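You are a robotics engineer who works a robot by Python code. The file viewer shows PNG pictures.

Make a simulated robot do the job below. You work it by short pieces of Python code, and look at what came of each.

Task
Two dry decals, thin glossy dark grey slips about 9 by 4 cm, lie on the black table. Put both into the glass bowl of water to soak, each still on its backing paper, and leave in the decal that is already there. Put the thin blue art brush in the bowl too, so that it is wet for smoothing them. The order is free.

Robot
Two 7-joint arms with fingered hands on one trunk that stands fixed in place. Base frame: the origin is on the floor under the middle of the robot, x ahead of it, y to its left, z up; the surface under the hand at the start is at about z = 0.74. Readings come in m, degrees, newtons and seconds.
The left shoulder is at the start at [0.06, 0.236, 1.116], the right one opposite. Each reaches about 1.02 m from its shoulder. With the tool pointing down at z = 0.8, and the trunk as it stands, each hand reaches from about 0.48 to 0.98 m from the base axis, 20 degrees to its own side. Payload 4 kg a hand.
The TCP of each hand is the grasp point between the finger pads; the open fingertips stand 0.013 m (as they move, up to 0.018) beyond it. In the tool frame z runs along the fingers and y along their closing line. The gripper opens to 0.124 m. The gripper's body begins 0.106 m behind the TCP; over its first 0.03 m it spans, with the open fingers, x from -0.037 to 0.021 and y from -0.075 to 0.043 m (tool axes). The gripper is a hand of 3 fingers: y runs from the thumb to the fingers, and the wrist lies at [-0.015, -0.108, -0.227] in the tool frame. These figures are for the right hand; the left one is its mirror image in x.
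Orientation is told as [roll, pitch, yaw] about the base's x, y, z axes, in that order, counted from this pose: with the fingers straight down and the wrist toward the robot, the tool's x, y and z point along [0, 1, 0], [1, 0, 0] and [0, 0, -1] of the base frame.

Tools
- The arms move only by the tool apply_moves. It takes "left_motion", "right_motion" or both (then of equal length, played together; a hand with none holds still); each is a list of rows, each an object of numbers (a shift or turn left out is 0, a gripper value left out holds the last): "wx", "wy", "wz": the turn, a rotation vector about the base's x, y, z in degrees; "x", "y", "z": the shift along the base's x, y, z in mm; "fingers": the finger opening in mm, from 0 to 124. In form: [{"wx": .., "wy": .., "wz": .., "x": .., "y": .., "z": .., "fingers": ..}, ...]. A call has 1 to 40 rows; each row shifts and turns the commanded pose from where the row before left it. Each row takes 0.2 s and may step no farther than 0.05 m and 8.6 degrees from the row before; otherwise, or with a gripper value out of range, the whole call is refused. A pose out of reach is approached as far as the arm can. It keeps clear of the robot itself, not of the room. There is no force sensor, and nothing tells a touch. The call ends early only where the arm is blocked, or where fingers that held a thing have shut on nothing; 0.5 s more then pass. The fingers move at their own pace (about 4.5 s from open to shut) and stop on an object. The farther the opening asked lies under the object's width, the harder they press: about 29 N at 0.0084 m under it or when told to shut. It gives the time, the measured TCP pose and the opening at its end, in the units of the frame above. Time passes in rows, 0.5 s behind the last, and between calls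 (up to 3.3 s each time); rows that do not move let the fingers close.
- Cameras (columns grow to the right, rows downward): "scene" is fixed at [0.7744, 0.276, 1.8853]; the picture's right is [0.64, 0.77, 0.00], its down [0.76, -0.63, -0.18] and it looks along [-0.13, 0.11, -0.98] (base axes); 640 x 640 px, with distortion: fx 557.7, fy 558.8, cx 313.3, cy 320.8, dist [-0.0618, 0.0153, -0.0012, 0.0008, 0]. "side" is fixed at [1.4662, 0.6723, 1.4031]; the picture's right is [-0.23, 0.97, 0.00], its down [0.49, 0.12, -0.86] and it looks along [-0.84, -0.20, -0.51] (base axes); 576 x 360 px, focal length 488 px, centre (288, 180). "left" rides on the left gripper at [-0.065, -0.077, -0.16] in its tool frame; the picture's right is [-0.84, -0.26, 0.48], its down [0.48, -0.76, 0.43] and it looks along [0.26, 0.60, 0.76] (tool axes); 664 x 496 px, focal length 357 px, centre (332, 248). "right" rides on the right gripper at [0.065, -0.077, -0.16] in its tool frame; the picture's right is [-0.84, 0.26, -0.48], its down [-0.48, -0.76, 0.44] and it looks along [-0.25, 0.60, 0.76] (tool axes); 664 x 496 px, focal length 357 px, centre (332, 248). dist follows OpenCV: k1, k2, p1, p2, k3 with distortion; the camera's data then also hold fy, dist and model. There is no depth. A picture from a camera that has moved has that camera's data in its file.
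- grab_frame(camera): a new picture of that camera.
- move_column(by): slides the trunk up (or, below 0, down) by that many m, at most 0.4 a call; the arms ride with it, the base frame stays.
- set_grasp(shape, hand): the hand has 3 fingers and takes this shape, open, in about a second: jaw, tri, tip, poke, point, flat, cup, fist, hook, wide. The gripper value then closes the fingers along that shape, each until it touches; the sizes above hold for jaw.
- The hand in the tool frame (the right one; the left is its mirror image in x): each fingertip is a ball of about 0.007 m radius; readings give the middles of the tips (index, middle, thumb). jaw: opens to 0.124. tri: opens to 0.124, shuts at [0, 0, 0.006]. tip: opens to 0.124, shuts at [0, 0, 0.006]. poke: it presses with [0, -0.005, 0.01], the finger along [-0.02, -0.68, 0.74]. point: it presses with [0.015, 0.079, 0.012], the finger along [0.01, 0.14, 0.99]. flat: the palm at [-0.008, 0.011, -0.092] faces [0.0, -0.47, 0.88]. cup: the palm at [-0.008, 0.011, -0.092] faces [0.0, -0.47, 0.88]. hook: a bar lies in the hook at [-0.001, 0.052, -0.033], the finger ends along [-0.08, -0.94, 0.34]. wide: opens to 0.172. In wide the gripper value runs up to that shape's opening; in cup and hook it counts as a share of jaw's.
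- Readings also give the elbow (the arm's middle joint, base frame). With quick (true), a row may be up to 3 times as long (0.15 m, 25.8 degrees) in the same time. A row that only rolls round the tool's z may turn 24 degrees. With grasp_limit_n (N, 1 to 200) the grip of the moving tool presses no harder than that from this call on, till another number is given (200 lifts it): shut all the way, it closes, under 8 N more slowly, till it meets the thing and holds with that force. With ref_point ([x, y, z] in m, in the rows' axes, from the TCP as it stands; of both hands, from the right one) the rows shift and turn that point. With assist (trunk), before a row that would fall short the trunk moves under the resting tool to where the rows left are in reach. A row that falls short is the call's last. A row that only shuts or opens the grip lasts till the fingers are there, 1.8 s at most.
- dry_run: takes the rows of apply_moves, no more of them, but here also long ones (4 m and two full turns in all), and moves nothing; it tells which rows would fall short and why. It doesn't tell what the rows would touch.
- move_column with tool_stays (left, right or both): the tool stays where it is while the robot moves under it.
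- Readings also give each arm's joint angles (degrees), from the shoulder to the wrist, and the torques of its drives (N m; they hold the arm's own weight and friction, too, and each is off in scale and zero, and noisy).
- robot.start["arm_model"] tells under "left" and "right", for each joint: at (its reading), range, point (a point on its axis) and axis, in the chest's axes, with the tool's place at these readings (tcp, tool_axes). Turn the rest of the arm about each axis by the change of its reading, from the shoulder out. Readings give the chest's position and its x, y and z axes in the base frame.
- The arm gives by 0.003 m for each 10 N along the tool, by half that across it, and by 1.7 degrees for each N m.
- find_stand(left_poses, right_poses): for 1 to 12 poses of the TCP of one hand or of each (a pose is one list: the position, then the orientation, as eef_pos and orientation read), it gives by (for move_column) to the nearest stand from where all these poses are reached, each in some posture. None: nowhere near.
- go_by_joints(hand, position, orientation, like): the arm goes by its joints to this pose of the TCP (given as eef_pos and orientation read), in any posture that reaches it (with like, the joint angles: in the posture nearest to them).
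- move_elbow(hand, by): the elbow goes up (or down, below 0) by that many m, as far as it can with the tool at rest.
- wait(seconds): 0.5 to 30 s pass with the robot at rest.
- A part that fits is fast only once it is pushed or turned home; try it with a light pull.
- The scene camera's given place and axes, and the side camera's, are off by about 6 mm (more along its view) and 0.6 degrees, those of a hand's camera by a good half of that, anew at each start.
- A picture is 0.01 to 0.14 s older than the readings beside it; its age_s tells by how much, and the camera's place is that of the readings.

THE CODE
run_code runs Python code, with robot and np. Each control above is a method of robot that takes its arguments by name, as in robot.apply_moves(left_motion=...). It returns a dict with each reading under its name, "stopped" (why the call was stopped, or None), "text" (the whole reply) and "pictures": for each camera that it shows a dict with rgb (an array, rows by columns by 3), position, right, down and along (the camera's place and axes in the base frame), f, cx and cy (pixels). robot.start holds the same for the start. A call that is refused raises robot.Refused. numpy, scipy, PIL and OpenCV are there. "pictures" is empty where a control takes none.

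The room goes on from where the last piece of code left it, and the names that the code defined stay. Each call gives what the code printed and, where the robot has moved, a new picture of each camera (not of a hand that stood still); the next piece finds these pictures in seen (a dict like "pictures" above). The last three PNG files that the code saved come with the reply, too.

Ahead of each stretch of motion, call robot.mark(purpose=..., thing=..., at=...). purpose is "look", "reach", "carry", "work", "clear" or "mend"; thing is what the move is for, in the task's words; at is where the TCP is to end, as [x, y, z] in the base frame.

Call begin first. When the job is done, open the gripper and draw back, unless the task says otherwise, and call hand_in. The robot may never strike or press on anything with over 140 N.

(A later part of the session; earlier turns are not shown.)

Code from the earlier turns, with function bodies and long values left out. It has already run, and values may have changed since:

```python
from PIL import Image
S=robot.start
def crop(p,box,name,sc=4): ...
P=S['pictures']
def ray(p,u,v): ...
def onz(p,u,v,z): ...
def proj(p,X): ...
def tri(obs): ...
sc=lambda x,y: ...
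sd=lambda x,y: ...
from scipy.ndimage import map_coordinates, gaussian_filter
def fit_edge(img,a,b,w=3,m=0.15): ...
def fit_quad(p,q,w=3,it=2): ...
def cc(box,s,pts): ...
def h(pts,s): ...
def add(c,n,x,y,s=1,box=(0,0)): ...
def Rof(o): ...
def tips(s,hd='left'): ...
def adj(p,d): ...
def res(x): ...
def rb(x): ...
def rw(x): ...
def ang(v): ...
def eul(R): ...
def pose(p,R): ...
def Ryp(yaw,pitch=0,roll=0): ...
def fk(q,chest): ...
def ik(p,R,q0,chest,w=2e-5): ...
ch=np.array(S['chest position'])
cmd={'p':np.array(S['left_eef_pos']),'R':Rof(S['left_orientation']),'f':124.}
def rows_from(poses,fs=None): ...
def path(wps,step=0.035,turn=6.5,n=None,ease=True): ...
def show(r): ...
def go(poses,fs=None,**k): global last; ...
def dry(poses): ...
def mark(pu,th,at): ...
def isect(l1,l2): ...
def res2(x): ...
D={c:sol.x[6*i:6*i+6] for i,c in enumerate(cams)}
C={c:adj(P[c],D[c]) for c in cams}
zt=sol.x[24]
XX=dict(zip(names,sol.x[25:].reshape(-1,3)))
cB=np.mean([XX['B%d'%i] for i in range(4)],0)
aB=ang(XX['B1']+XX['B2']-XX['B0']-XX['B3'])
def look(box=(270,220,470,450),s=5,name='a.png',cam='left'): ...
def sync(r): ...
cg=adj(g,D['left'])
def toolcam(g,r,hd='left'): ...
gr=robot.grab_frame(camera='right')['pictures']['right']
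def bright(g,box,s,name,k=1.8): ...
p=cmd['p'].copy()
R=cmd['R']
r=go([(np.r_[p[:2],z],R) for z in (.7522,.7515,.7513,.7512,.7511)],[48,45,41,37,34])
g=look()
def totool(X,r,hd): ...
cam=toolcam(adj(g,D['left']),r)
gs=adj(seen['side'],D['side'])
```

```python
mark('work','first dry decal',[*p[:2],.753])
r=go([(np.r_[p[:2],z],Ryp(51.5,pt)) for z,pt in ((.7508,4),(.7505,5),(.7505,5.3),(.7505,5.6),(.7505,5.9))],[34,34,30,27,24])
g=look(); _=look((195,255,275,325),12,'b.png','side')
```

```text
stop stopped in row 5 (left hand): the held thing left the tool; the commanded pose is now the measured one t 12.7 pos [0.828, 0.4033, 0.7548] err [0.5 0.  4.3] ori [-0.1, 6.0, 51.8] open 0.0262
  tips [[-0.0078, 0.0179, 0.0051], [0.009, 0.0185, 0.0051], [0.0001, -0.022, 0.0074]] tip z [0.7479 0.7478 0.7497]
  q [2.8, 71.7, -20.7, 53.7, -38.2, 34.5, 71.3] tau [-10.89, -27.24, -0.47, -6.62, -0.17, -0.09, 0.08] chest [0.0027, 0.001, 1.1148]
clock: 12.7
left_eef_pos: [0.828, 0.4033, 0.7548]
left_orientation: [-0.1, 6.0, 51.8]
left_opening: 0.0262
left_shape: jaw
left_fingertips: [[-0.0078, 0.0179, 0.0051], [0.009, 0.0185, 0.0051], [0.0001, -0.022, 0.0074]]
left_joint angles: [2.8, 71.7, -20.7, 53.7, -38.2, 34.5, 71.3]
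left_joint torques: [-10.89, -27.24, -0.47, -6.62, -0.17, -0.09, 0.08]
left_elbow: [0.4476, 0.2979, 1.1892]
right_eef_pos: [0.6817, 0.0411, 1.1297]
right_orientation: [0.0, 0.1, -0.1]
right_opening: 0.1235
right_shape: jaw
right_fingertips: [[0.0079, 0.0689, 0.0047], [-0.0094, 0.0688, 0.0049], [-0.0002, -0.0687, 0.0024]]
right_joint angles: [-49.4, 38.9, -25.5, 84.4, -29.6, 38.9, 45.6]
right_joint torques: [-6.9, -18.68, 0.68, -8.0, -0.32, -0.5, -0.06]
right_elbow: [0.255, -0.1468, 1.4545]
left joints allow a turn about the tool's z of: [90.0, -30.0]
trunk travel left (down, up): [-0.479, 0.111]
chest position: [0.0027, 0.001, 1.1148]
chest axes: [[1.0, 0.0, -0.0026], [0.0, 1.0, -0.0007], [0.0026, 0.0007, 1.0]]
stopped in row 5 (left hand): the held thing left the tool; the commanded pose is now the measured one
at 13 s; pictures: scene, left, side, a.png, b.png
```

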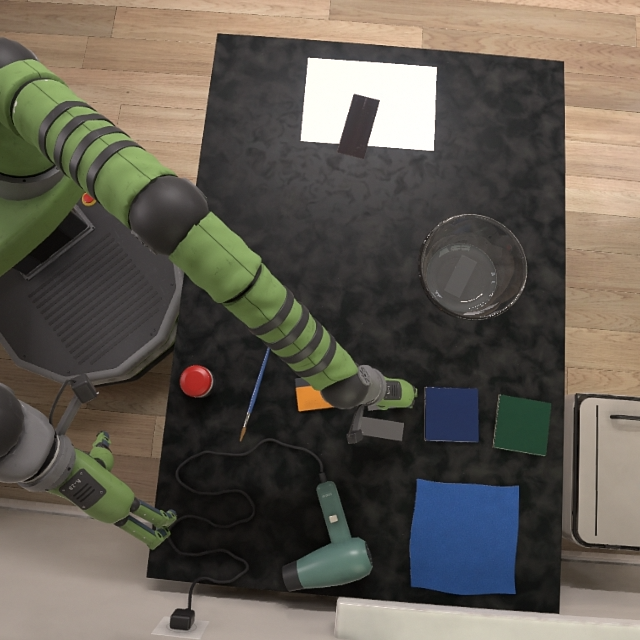

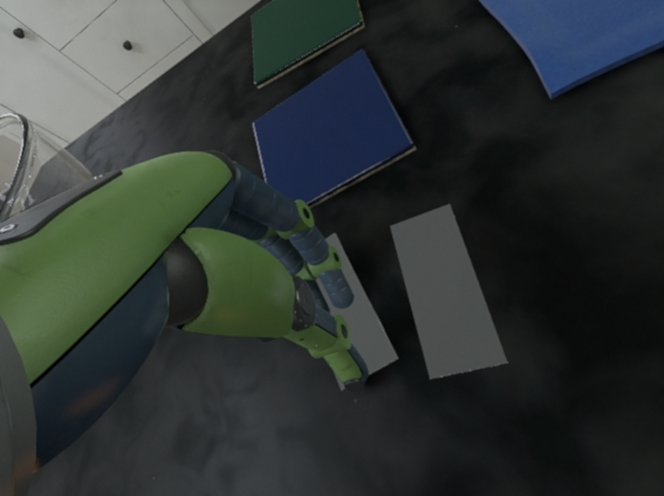

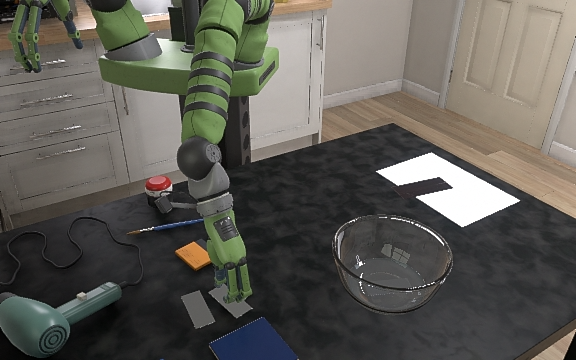

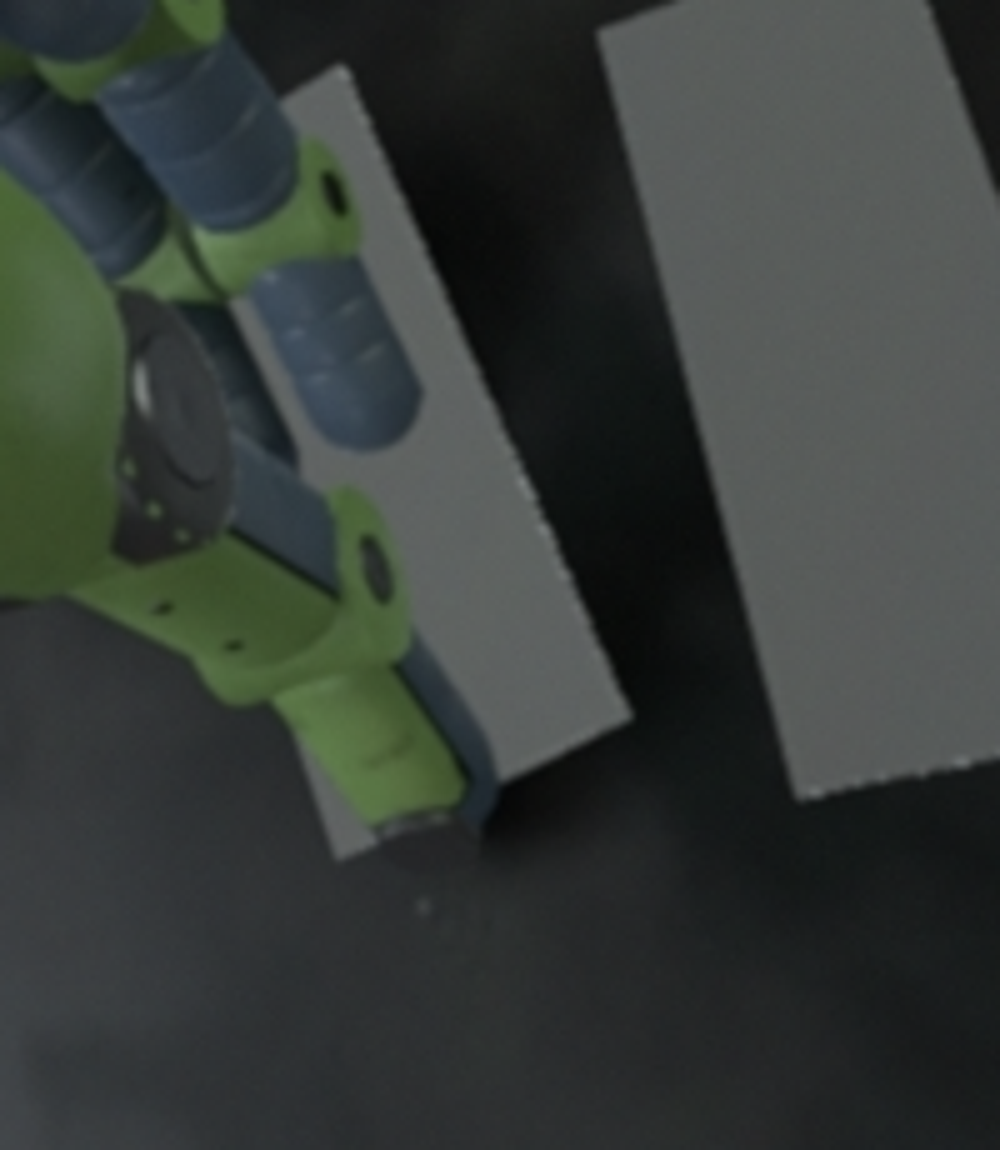

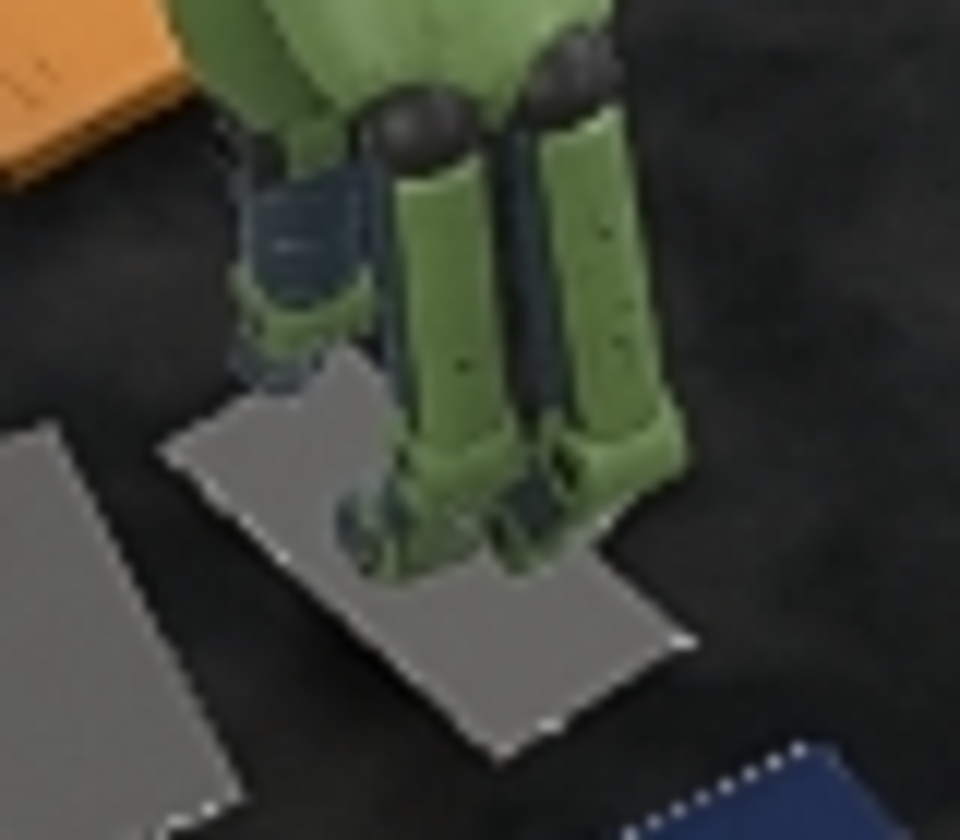

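```python
sync(r)
cg=adj(g,D['left'])
X=np.array([onz(cg,*u,zt) for u in cc((270,220),5,[(337,862),(635,719),(345,62)])])
cA=(X[0]+X[2])/2; aA=ang(X[2]-X[1]); print(cA,aA,np.linalg.norm(X[1]-X[0]),np.linalg.norm(X[2]-X[1]))
uA=np.array([np.cos(np.radians(aA)),np.sin(np.radians(aA)),0]); print('tips rel',(tips(r)-cA)@uA,(tips(r)-cA)@np.cross([0,0,1],uA))
N=np.array([1,1,0])/2**.5;T=np.array([-1,1,0])/2**.5;Z=np.array([0,0,1.])
def nt(X): return np.array([X@N,X@T,X[2]])
def W(n,t,z): return N*n+T*t+Z*z
E=[]
for c,segs in (('scene',[((212,70),(192,220)),((170,400),(158,490))]),('side',[((10,228),(135,194)),((260,160),(385,126))]),('right',[((150,492),(235,444))])):
    img=gaussian_filter(P[c]['rgb'].astype(float),(.7,.7,0))
    for a,bb in segs:
        o,d=fit_edge(img,a,bb); E.append(nt(onz(C[c],*o,zt)))
print(np.array(E))
print('chest corner',tri([(C['scene'],96,168),(C['side'],256,73)]))
print('squeegee',[nt(onz(C['scene'],*u,zt+.004)) for u in cc((220,310),5,[(376,342),(555,320),(578,484),(395,508)])])
print('pot',nt(tri([(C['scene'],196,380),(C['side'],158,182)])[0]),'brush',nt(XX['bend']),nt(XX['btip']),'A',nt(cA),'B',nt(cB))
def Rflip(dirn,pitch=70): return Ryp(dirn-180,pitch)
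qn=np.array(r['left_joint angles'])
for t in [-.12,-.04,.04]:
  for dirn in [45,60,75,90]:
    p_=W(.42,t,zt);R_=Rflip(dirn)
    q,e=ik(p_,R_,np.array([-10,20,-10,130,0,30,-100.]),ch)
    print(t,dirn,q.round(0),round(e,4),fk(q,ch)[2][5],robot.find_stand(left_poses=[pose(p_,R_)])['by'])
```

```text
[0.8424 0.4181 0.7394] 53.15406344339009 0.036806424754456724 0.0886820672165987
tips rel [-0.0034 -0.0024 -0.0431] [-0.0056  0.0112  0.0032]
[[ 0.4391  0.2321  0.7394]
 [ 0.4406 -0.4323  0.7394]
 [ 0.4405 -0.4896  0.7394]
 [ 0.4409  0.2291  0.7394]
 [ 0.4407 -0.437   0.7394]]
chest corner (array([0.168 , 0.2666, 0.9416]), [0.0086, 0.0086])
squeegee [array([ 0.6972, -0.2735,  0.7434]), array([ 0.7695, -0.2581,  0.7434]), array([ 0.7843, -0.3236,  0.7434]), array([ 0.7111, -0.3398,  0.7434])]
pot [ 0.5072 -0.2987  0.7969] brush [ 0.6431 -0.187   0.7421] [ 0.5987 -0.4102  0.7472] A [ 0.8913 -0.3     0.7394] B [ 0.8807 -0.3592  0.7394]
-0.12 45 [ -68.   85.  -32.  142.   28.  -23. -106.] 0.0 [0.2679 0.0768 0.9182] 0.0
-0.12 60 [-71.  86. -37. 135.  22.  -6. -88.] 0.0 [0.3069 0.0519 0.9182] 0.0
-0.12 75 [-68.  85. -40. 129.  14.   8. -72.] 0.0 [0.3509 0.0379 0.9181] 0.0
-0.12 90 [-62.  83. -40. 123.   9.  18. -59.] 0.0 [0.397  0.0359 0.9181] 0.0
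-0.04 45 [ -53.   85.  -23.  147.   43.  -39. -122.] 0.0181 [0.2246 0.1145 0.9022] 0.1
-0.04 60 [-62.  85. -31. 146.  32. -23. -99.] 0.0 [0.2503 0.1085 0.9181] 0.1
-0.04 75 [ -14.   68.    1.  140. -106.   57.   28.] 0.0 [0.2944 0.0945 0.9181] 0.0
-0.04 90 [-61.  83. -40. 134.  20.   6. -70.] 0.0 [0.3405 0.0924 0.9181] 0.0
0.04 45 [   7.   89.    3.  147. -131.   96.   22.] 0.0504 [0.1766 0.1428 0.8607] None
0.04 60 [   2.   79.    4.  147. -122.   81.   28.] 0.0313 [0.2184 0.137  0.8865] None
0.04 75 [   2.   72.    4.  147. -117.   71.   33.] 0.0108 [0.2489 0.1427 0.9081] 0.1
0.04 90 [  -2.   66.    1.  145. -109.   59.   37.] 0.0001 [0.284  0.149  0.9181] 0.1
at 13 s; pictures: scene, side
```

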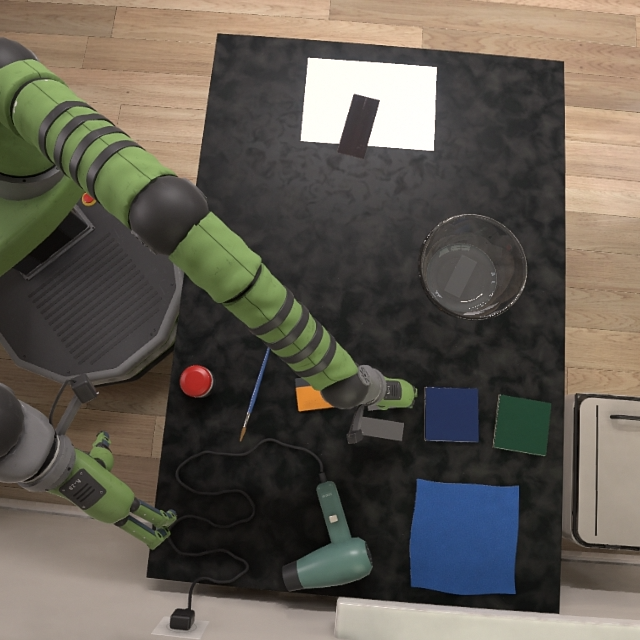

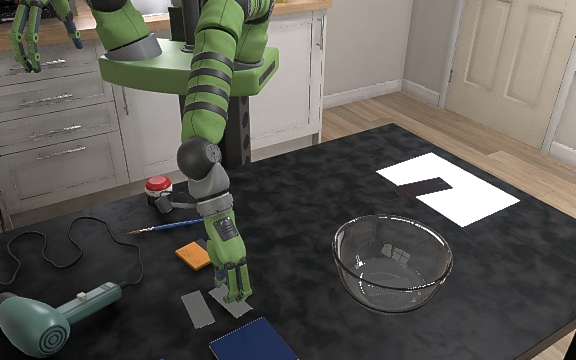

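```python
FT=np.array([.0006,.018,.005])
def atF(F,yaw,pitch=8,ft=None):
    R=Ryp(yaw,pitch); return (np.array(F)-R@(FT if ft is None else ft),R)
zF=.7445
dragA=[atF(W(.903,-.298,zF),53),atF(W(.87,-.225,zF),51),atF(W(.77,-.15,zF),48),atF(W(.655,-.12,zF),45),atF(W(.56,-.14,zF),45),atF(W(.463,-.18,zF),45)]
print(dry(dragA))
print(dry(dragA[:4]+[atF(W(.463,-.10,zF),45)]))
uB=np.array([np.cos(np.radians(aB)),np.sin(np.radians(aB)),0])
print('B',dry([atF(cB+uB*.012+Z*.005,aB)]))
for t,dirn in [(-.10,80),(-.18,65),(-.10,65),(-.18,45)]:
  for sg in (1,-1):
    y1=45+((dirn-180-45)%360 if sg>0 else (dirn-180-45)%360-360)
    pp=dragA[:4]+[atF(W(.463,-.10,zF),45)]+[(W(.46-.07*k,t-.02*k,.79),Ryp(45+(y1-45)*k,8+62*k*k)) for k in np.linspace(.1,1,8)]+[(W(.39,t-.02,.74),Rflip(dirn)),(W(.42,t,.74),Rflip(dirn))]
    print(t,dirn,sg,dry(pp)[:420])
```

```text
every row is in reach
left fingertips at the last pose, as now bent (base frame): [[0.463, 0.195, 0.743], [0.45, 0.207, 0.744], [0.428, 0.172, 0.746]]
left hand would fall short: row 5 (row 5: joint 4 at its end (1 is at the shoulder); short by 0.007 m and 0.0 degrees; the last pose is in reach with the trunk moved by 0.05 m; with assist the robot looks for a place from which the rows are in reach)
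left fingertips at the last pose, as now bent (base frame): [[0.407, 0.252, 0.743], [0.394, 0.263, 0.744], [0.372, 0.229, 0.746]]
B every row is in reach
left fingertips at the last pose, as now bent (base frame): [[0.894, 0.371, 0.743], [0.882, 0.384, 0.743], [0.858, 0.351, 0.746]]
-0.1 80 1 left hand would fall short: row 5, 11, 12, 13, 14, 15 (row 5: joint 4 at its end (1 is at the shoulder); short by 0.007 m and 0.0 degrees; another posture of the arm reaches the last pose; with assist the robot looks for a place from which the rows are in reach)
left fingertips at the last pose, as now bent (base frame): [[0.361, 0.226, 0.719], [0.377, 0.223, 0.72], [0.371, 0.241, 0.756]]
-0.1 80 -1 left hand would fall short: row 5, 6, 7, 8 (row 5: joint 4 at its end (1 is at the shoulder); short by 0.007 m and 0.0 degrees; another posture of the arm reaches the last pose; with assist the robot looks for a place from which the rows are in reach)
left fingertips at the last pose, as now bent (base frame): [[0.361, 0.226, 0.719], [0.377, 0.223, 0.72], [0.371, 0.241, 0.756]]
-0.18 65 1 left hand would fall short: row 5 (row 5: joint 4 at its end (1 is at the shoulder); short by 0.007 m and 0.0 degrees; another posture of the arm reaches the last pose; with assist the robot looks for a place from which the rows are in reach)
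left fingertips at the last pose, as now bent (base frame): [[0.417, 0.171, 0.719], [0.433, 0.164, 0.72], [0.432, 0.183, 0.756]]
-0.18 65 -1 left hand would fall short: row 5 (row 5: joint 4 at its end (1 is at the shoulder); short by 0.007 m and 0.0 degrees; another posture of the arm reaches the last pose; with assist the robot looks for a place from which the rows are in reach)
left fingertips at the last pose, as now bent (base frame): [[0.417, 0.171, 0.719], [0.433, 0.164, 0.72], [0.432, 0.183, 0.756]]
-0.1 65 1 left hand would fall short: row 5, 11, 12, 13, 14, 15 (row 5: joint 4 at its end (1 is at the shoulder); short by 0.007 m and 0.0 degrees; another posture of the arm reaches the last pose; with assist the robot looks for a place from which the rows are in reach)
left fingertips at the last pose, as now bent (base frame): [[0.361, 0.228, 0.719], [0.376, 0.221, 0.72], [0.375, 0.24, 0.756]]
-0.1 65 -1 left hand would fall short: row 5, 6, 7, 8 (row 5: joint 4 at its end (1 is at the shoulder); short by 0.007 m and 0.0 degrees; another posture of the arm reaches the last pose; with assist the robot looks for a place from which the rows are in reach)
left fingertips at the last pose, as now bent (base frame): [[0.361, 0.228, 0.719], [0.376, 0.221, 0.72], [0.375, 0.24, 0.756]]
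-0.18 45 1 left hand would fall short: row 5 (row 5: joint 4 at its end (1 is at the shoulder); short by 0.007 m and 0.0 degrees; another posture of the arm reaches the last pose; with assist the robot looks for a place from which the rows are in reach)
left fingertips at the last pose, as now bent (base frame): [[0.418, 0.174, 0.719], [0.431, 0.162, 0.72], [0.436, 0.18, 0.756]]
-0.18 45 -1 left hand would fall short: row 5 (row 5: joint 4 at its end (1 is at the shoulder); short by 0.007 m and 0.0 degrees; another posture of the arm reaches the last pose; with assist the robot looks for a place from which the rows are in reach)
left fingertips at the last pose, as now bent (base frame): [[0.418, 0.174, 0.719], [0.431, 0.162, 0.72], [0.436, 0.18, 0.756]]
at 13 s; pictures: scene, side
```

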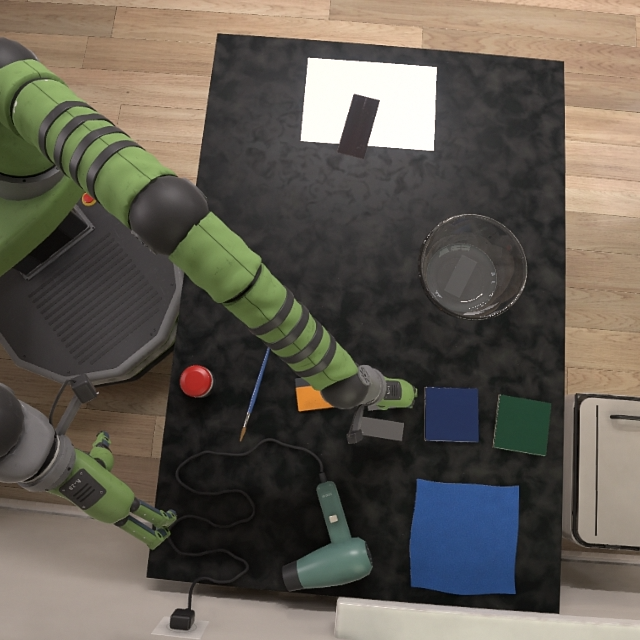

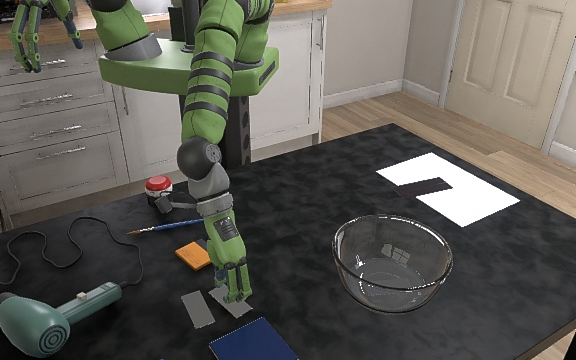

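```python
mark('work','first dry decal',atF(W(.463,-.21,.7475),45)[0])
F0=cA+uA*.013; F0[2]=0
Fn=tips(r)[:2].mean(0);Fn[2]=0
pp=[atF(Fn+Z*.7515,52,7),atF((Fn+F0)/2+Z*.753,52.5,8),atF(F0+Z*.7515,53,8.5),atF(F0+Z*.747,53,8.5),atF(F0+Z*.7447,53,8.5),atF(F0+Z*.7445,53,8.5)]
pp+=[atF(F0+Z*.7445+W(dn,dt,0),53,8.5) for dn,dt in((-.002,.005),(-.006,.015),(-.012,.028),(-.02,.043))]
r=go(pp)
g=look((250,190,470,450),4)
```

```text
stop None t 15.6 pos [0.7987, 0.4312, 0.7559] err [2.9 0.4 3.8] ori [-0.2, 8.2, 52.5] open 0.025
  tips [[-0.0084, 0.0194, 0.0051], [0.0084, 0.0201, 0.0056], [-0.0003, -0.0195, 0.0083]] tip z [0.7481 0.7475 0.7505]
  q [4.7, 67.3, -20.7, 60.8, -37.5, 31.2, 69.8] tau [-8.28, -22.84, -0.75, -3.86, -0.05, 0.78, -0.09] chest [0.0024, 0.0009, 1.1149]
at 16 s; pictures: scene, left, side, a.png
```

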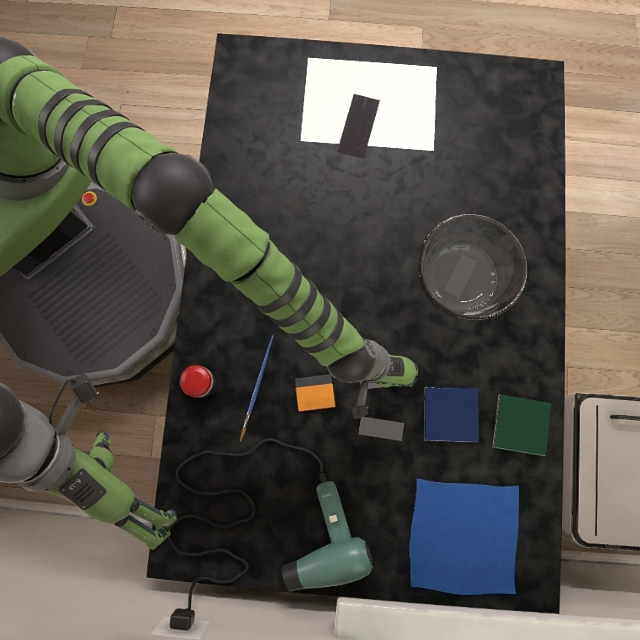

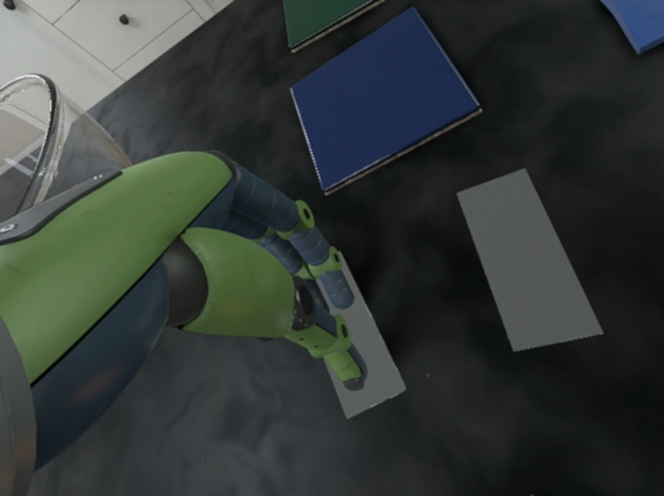

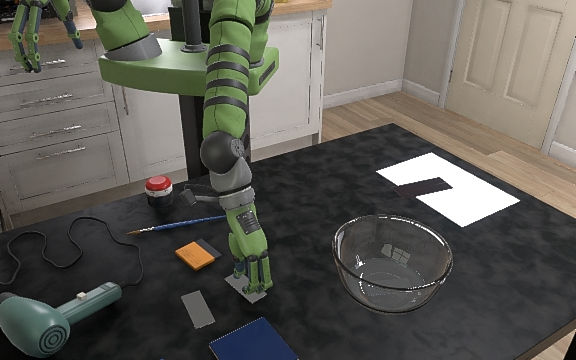

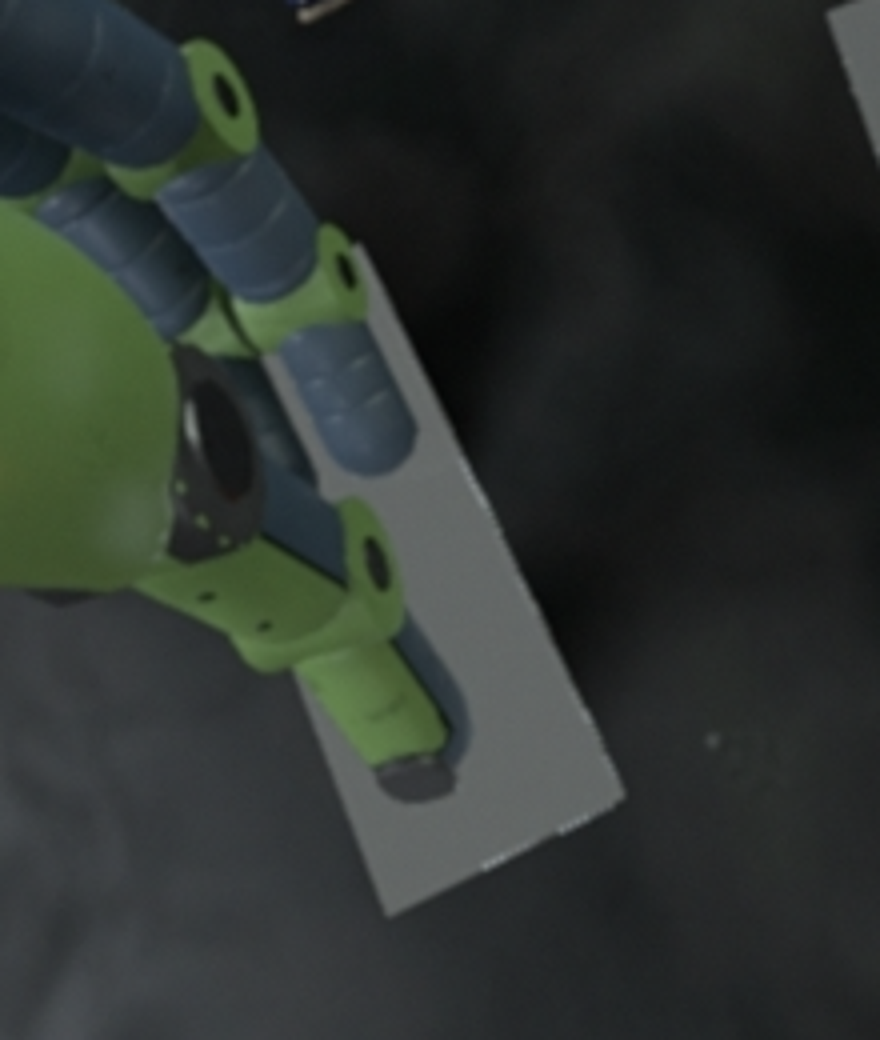

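```python
FT=np.array([0,.0197,.0053])
def decal_from(g,pts,box,s):
    cg=adj(g,D['left']); X=np.array([onz(cg,*u,zt) for u in cc(box,s,pts)])
    c=(X[0]+X[2])/2; a=ang(X[2]-X[1]); print('centre',nt(c),a,np.linalg.norm(X[1]-X[0]),np.linalg.norm(X[2]-X[1]),'fingers',nt(tips(last)[:2].mean(0))); return c,a
decal_from(g,[(388,917),(626,796),(360,240)],(250,190),4)
zF=.7445
pp=path([atF(W(.84,-.195,zF),51,8.5),atF(W(.76,-.143,zF),48,8.5),atF(W(.655,-.122,zF),45,8.5),atF(W(.58,-.145,zF),44,8.5),atF(W(.515,-.195,zF),44,8.5)],step=.02)
print(len(pp),dry(pp))
r=go(pp)
g=look((250,190,470,450),4)
```

```text
centre [ 0.8737 -0.257   0.7394] 55.6207312667549 0.0365634158002391 0.08959859887881094 fingers [ 0.8883 -0.2574  0.7478]
25 every row is in reach
left fingertips at the last pose, as now bent (base frame): [[0.508, 0.22, 0.744], [0.497, 0.233, 0.744], [0.474, 0.199, 0.747]]
stop None t 21.3 pos [0.4908, 0.2125, 0.7557] err [ 2.2 -0.8  3. ] ori [-0.2, 8.3, 44.1] open 0.025
  tips [[-0.0084, 0.0194, 0.0051], [0.0084, 0.0191, 0.0057], [-0.0003, -0.0195, 0.0083]] tip z [0.7479 0.7473 0.7503]
  q [-51.9, 70.9, -53.6, 131.5, -20.8, -13.2, 89.2] tau [-7.36, -16.14, -2.02, -0.38, -0.12, -0.13, 0.04] chest [0.0025, 0.0004, 1.1157]
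at 21 s; pictures: scene, left, side, a.png
```

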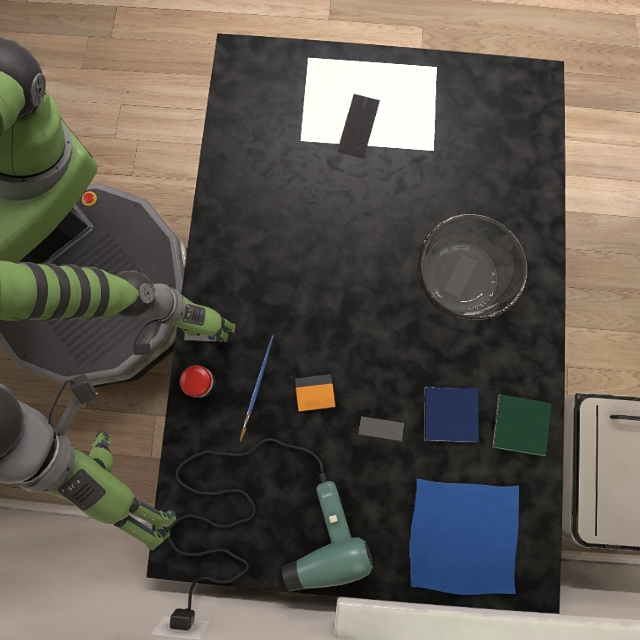

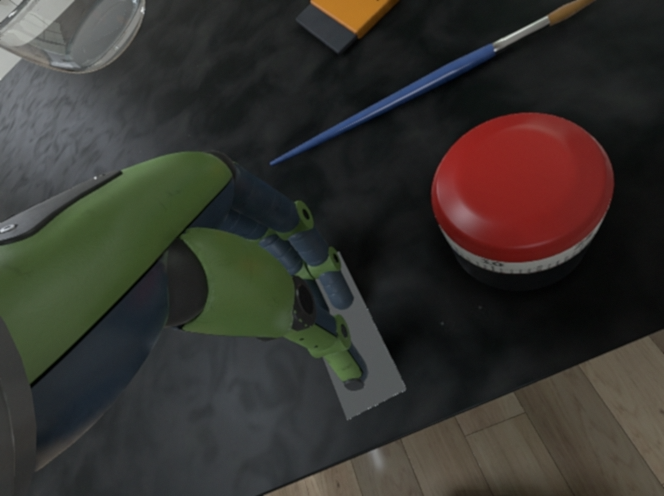

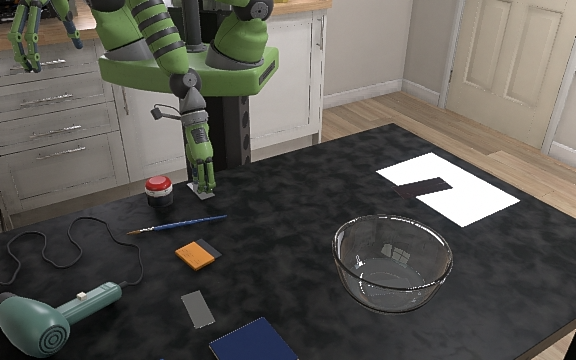

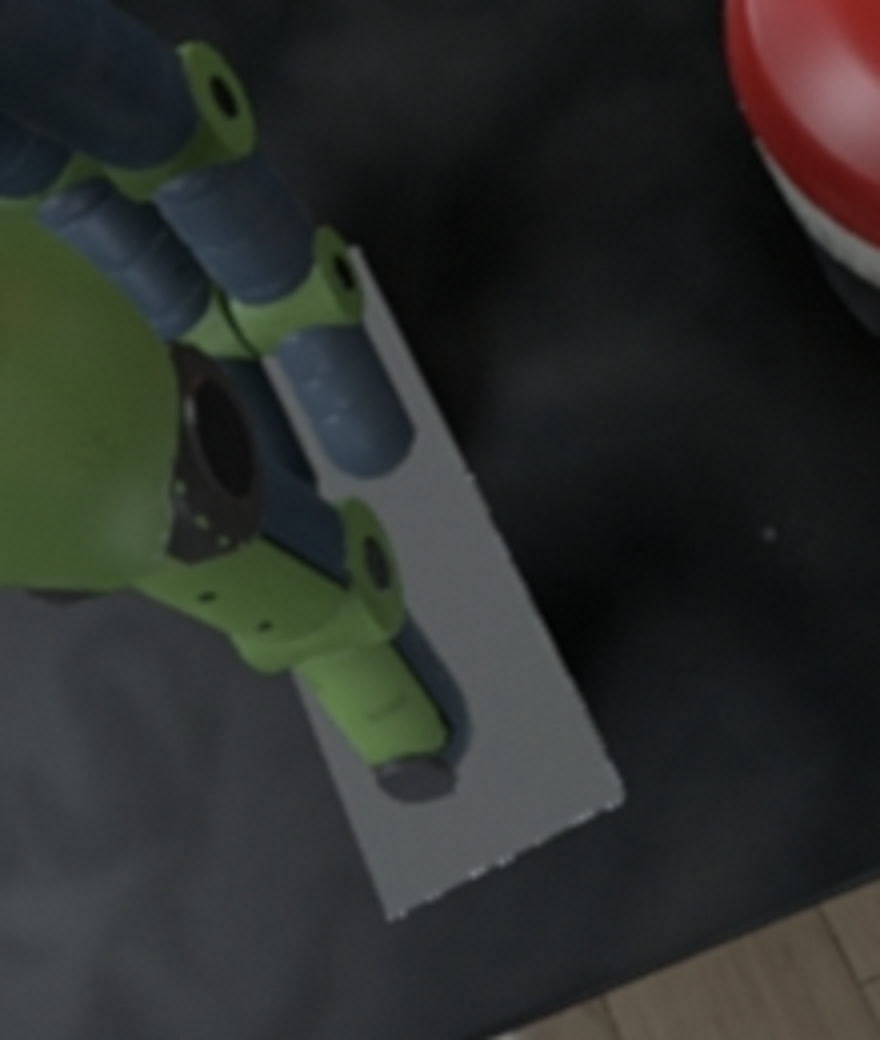

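```python
cA,aA=decal_from(g,[(390,921),(627,800),(358,244)],(250,190),4)
cg=adj(g,D['left']); gBr=cg
img=gaussian_filter(g['rgb'].astype(float),(.7,.7,0))
for a,bb in [((270,492),(370,451)),((400,439),(520,390)),((540,382),(655,336))]:
    o,d=fit_edge(img,a,bb); print(nt(onz(cg,*o,zt)))
bright(g,(340,370,480,470),8,'a.png',2.2)
bright(g,(250,0,620,180),3,'b.png',1.5)
print(tri([(cg,270.5,163),(C['scene'],*cc((220,310),5,[(265,124)])[0]),(C['side'],*cc((110,190),6,[(703,153)])[0])]))
```

```text
centre [ 0.5041 -0.1946  0.7394] 47.42064627738284 0.036145098393994414 0.0889308590705526 fingers [ 0.5156 -0.1971  0.7476]
[ 0.4417 -0.1545  0.7394]
[ 0.4417 -0.2392  0.7394]
[ 0.4417 -0.2971  0.7394]
(array([0.5878, 0.3222, 0.7427]), [0.0013, 0.0007, 0.0011])
at 21 s; pictures: a.png, b.png
```

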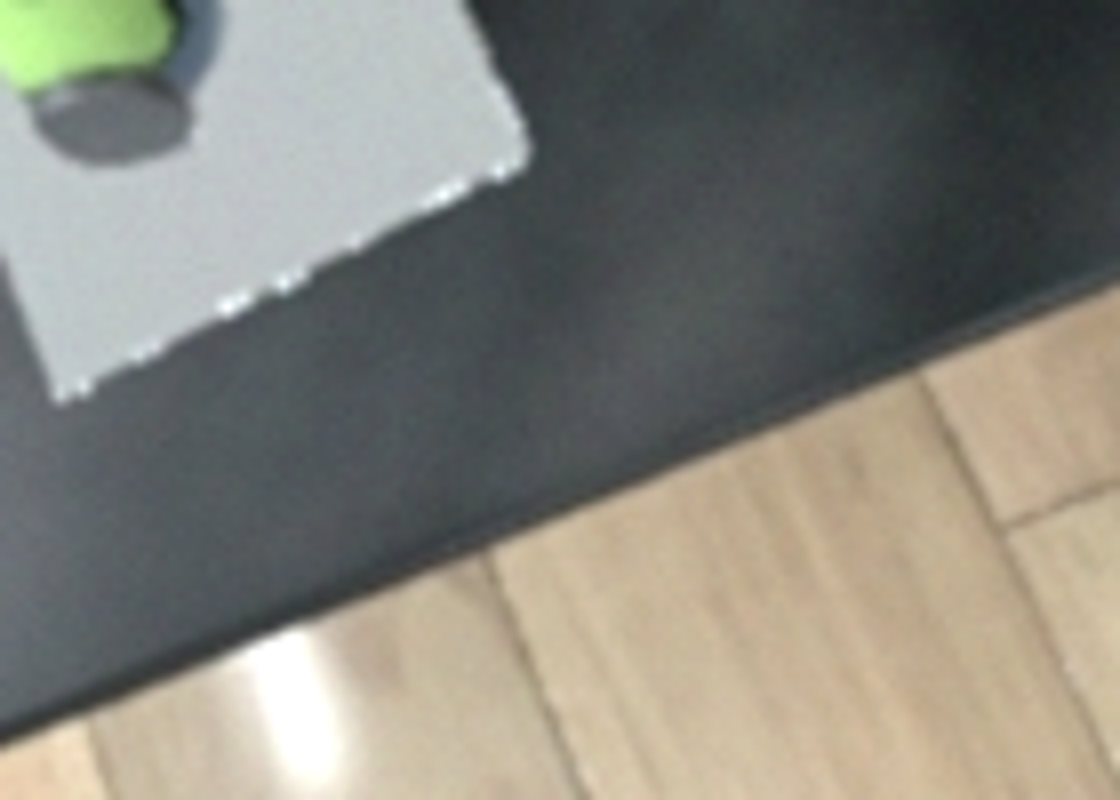

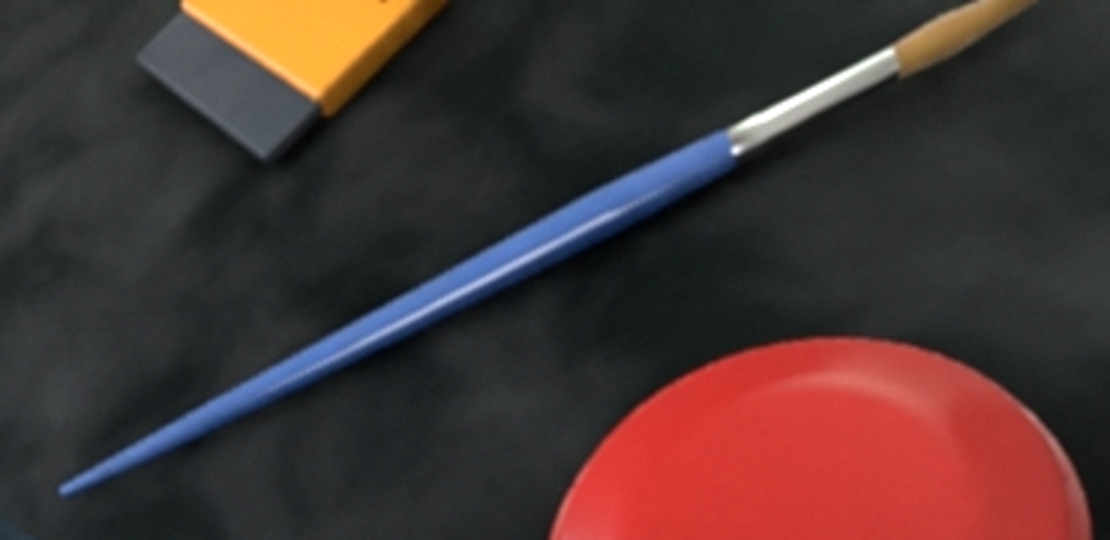

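```python
pp=path([atF(W(.4642,-.21,zF+.0003),43,9)],step=.014)
print(len(pp),dry(pp))
r=go(pp)
g=look((250,190,470,450),4)
```

```text
6 every row is in reach
left fingertips at the last pose, as now bent (base frame): [[0.483, 0.173, 0.744], [0.471, 0.186, 0.744], [0.449, 0.153, 0.747]]
stop None t 23.1 pos [0.4655, 0.1677, 0.7559] err [2.4 0.7 2.8] ori [-0.2, 8.5, 43.1] open 0.0248
  tips [[-0.0084, 0.0194, 0.0051], [0.0084, 0.0191, 0.0057], [-0.0003, -0.0195, 0.0083]] tip z [0.748  0.7474 0.7506]
  q [-59.0, 72.1, -51.2, 133.8, -18.4, -11.7, 92.7] tau [-5.83, -16.31, -2.64, 0.19, -0.23, 0.04, 0.04] chest [0.0025, 0.0002, 1.1156]
at 23 s; pictures: scene, left, side, a.png
```

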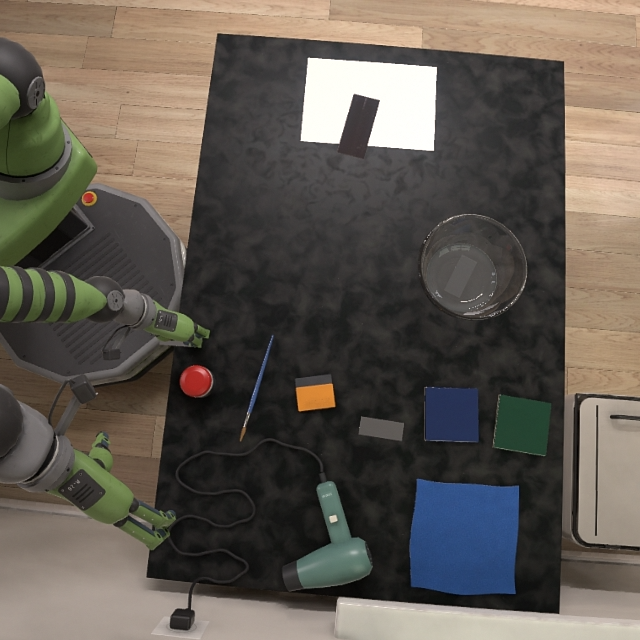

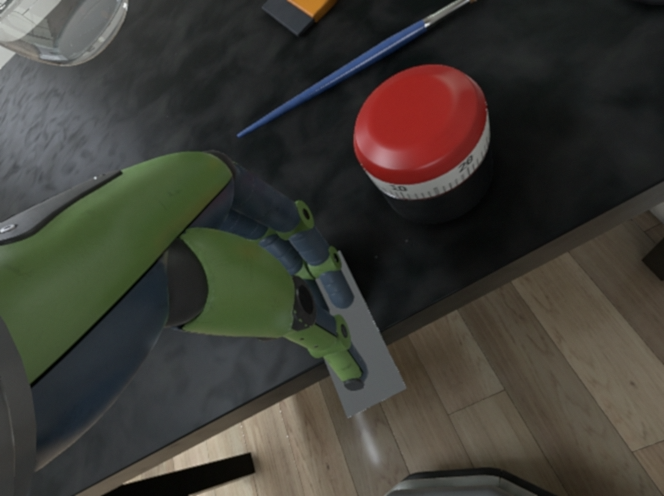

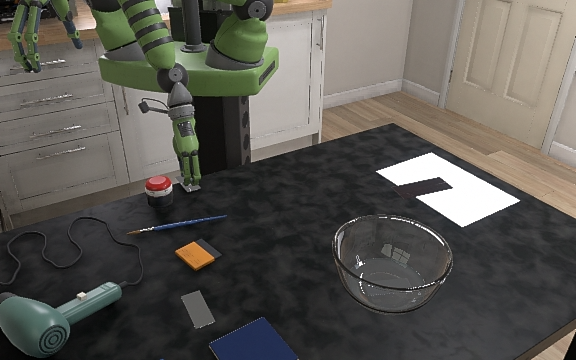

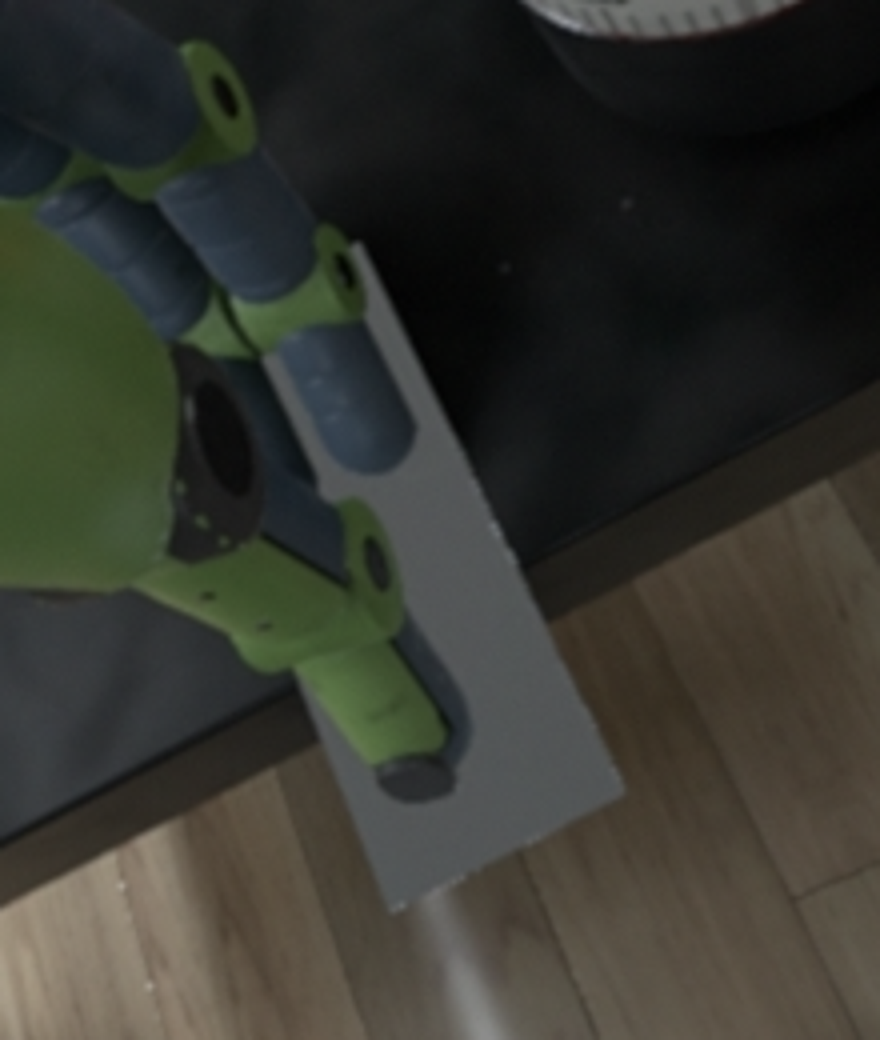

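```python
cA,aA=decal_from(g,[(391,913),(626,792),(360,241)],(250,190),4)
cg=adj(g,D['left'])
print([nt(onz(cg,*u,zt)) for u in cc((250,190),4,[(522,570),(295,690),(880,378),(0,848)])])
FB=cB+uB*.013;FB[2]=0
pp=[atF(W(.4655,-.21,z),43,9) for z in(.749,.758)]
save=dict(cmd);cmd['p'],cmd['R']=pp[-1]
pp+=path([atF(W(.52,-.205,.79),43,8.5),atF(W(.65,-.235,.80),42,8.5),atF(FB+W(-.025,.015,.785),aB,8.5),atF(FB+Z*.757,aB,8.5)],step=.038)
cmd.update(save);print(len(pp),dry(pp))
```

```text
centre [ 0.4521 -0.2104  0.7394] 46.19336355744202 0.03605964837468002 0.0884356712041663 fingers [ 0.466  -0.2112  0.7477]
[array([ 0.4393, -0.2291,  0.7394]), array([ 0.4393, -0.1912,  0.7394]), array([ 0.4396, -0.2829,  0.7394]), array([ 0.439 , -0.1363,  0.7394])]
17 every row is in reach
left fingertips at the last pose, as now bent (base frame): [[0.892, 0.371, 0.756], [0.881, 0.384, 0.756], [0.857, 0.351, 0.759]]
at 23 s; pictures: scene, side
```

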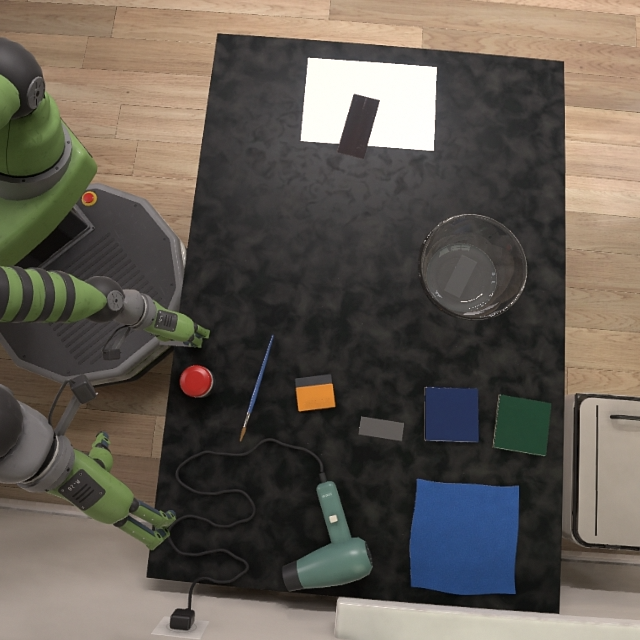

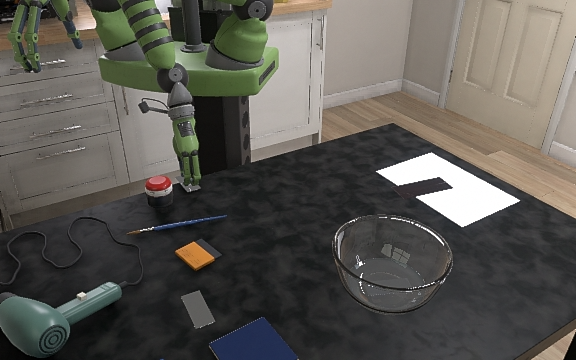

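```python
mark('reach','second dry decal',atF(FB+Z*.7475,aB,8.5)[0])
pp+=[atF(FB+Z*z,aB,8.5) for z in(.750,.7465,.7445)]
r=go(pp)
g=look((250,190,470,450),4)
```

```text
stop None t 27.8 pos [0.8734, 0.3662, 0.7545] err [0.9 1.2 1.8] ori [-0.2, 8.2, 40.9] open 0.025
  tips [[-0.0077, 0.0173, 0.0037], [0.0094, 0.0183, 0.0046], [-0.0003, -0.0195, 0.0083]] tip z [0.7484 0.7473 0.7491]
  q [5.7, 81.2, -15.5, 31.9, -29.1, 42.7, 49.9] tau [-11.76, -25.13, 0.2, -5.53, 0.18, -0.07, 0.11] chest [0.0024, 0.0009, 1.1168]
at 28 s; pictures: scene, left, side, a.png
```

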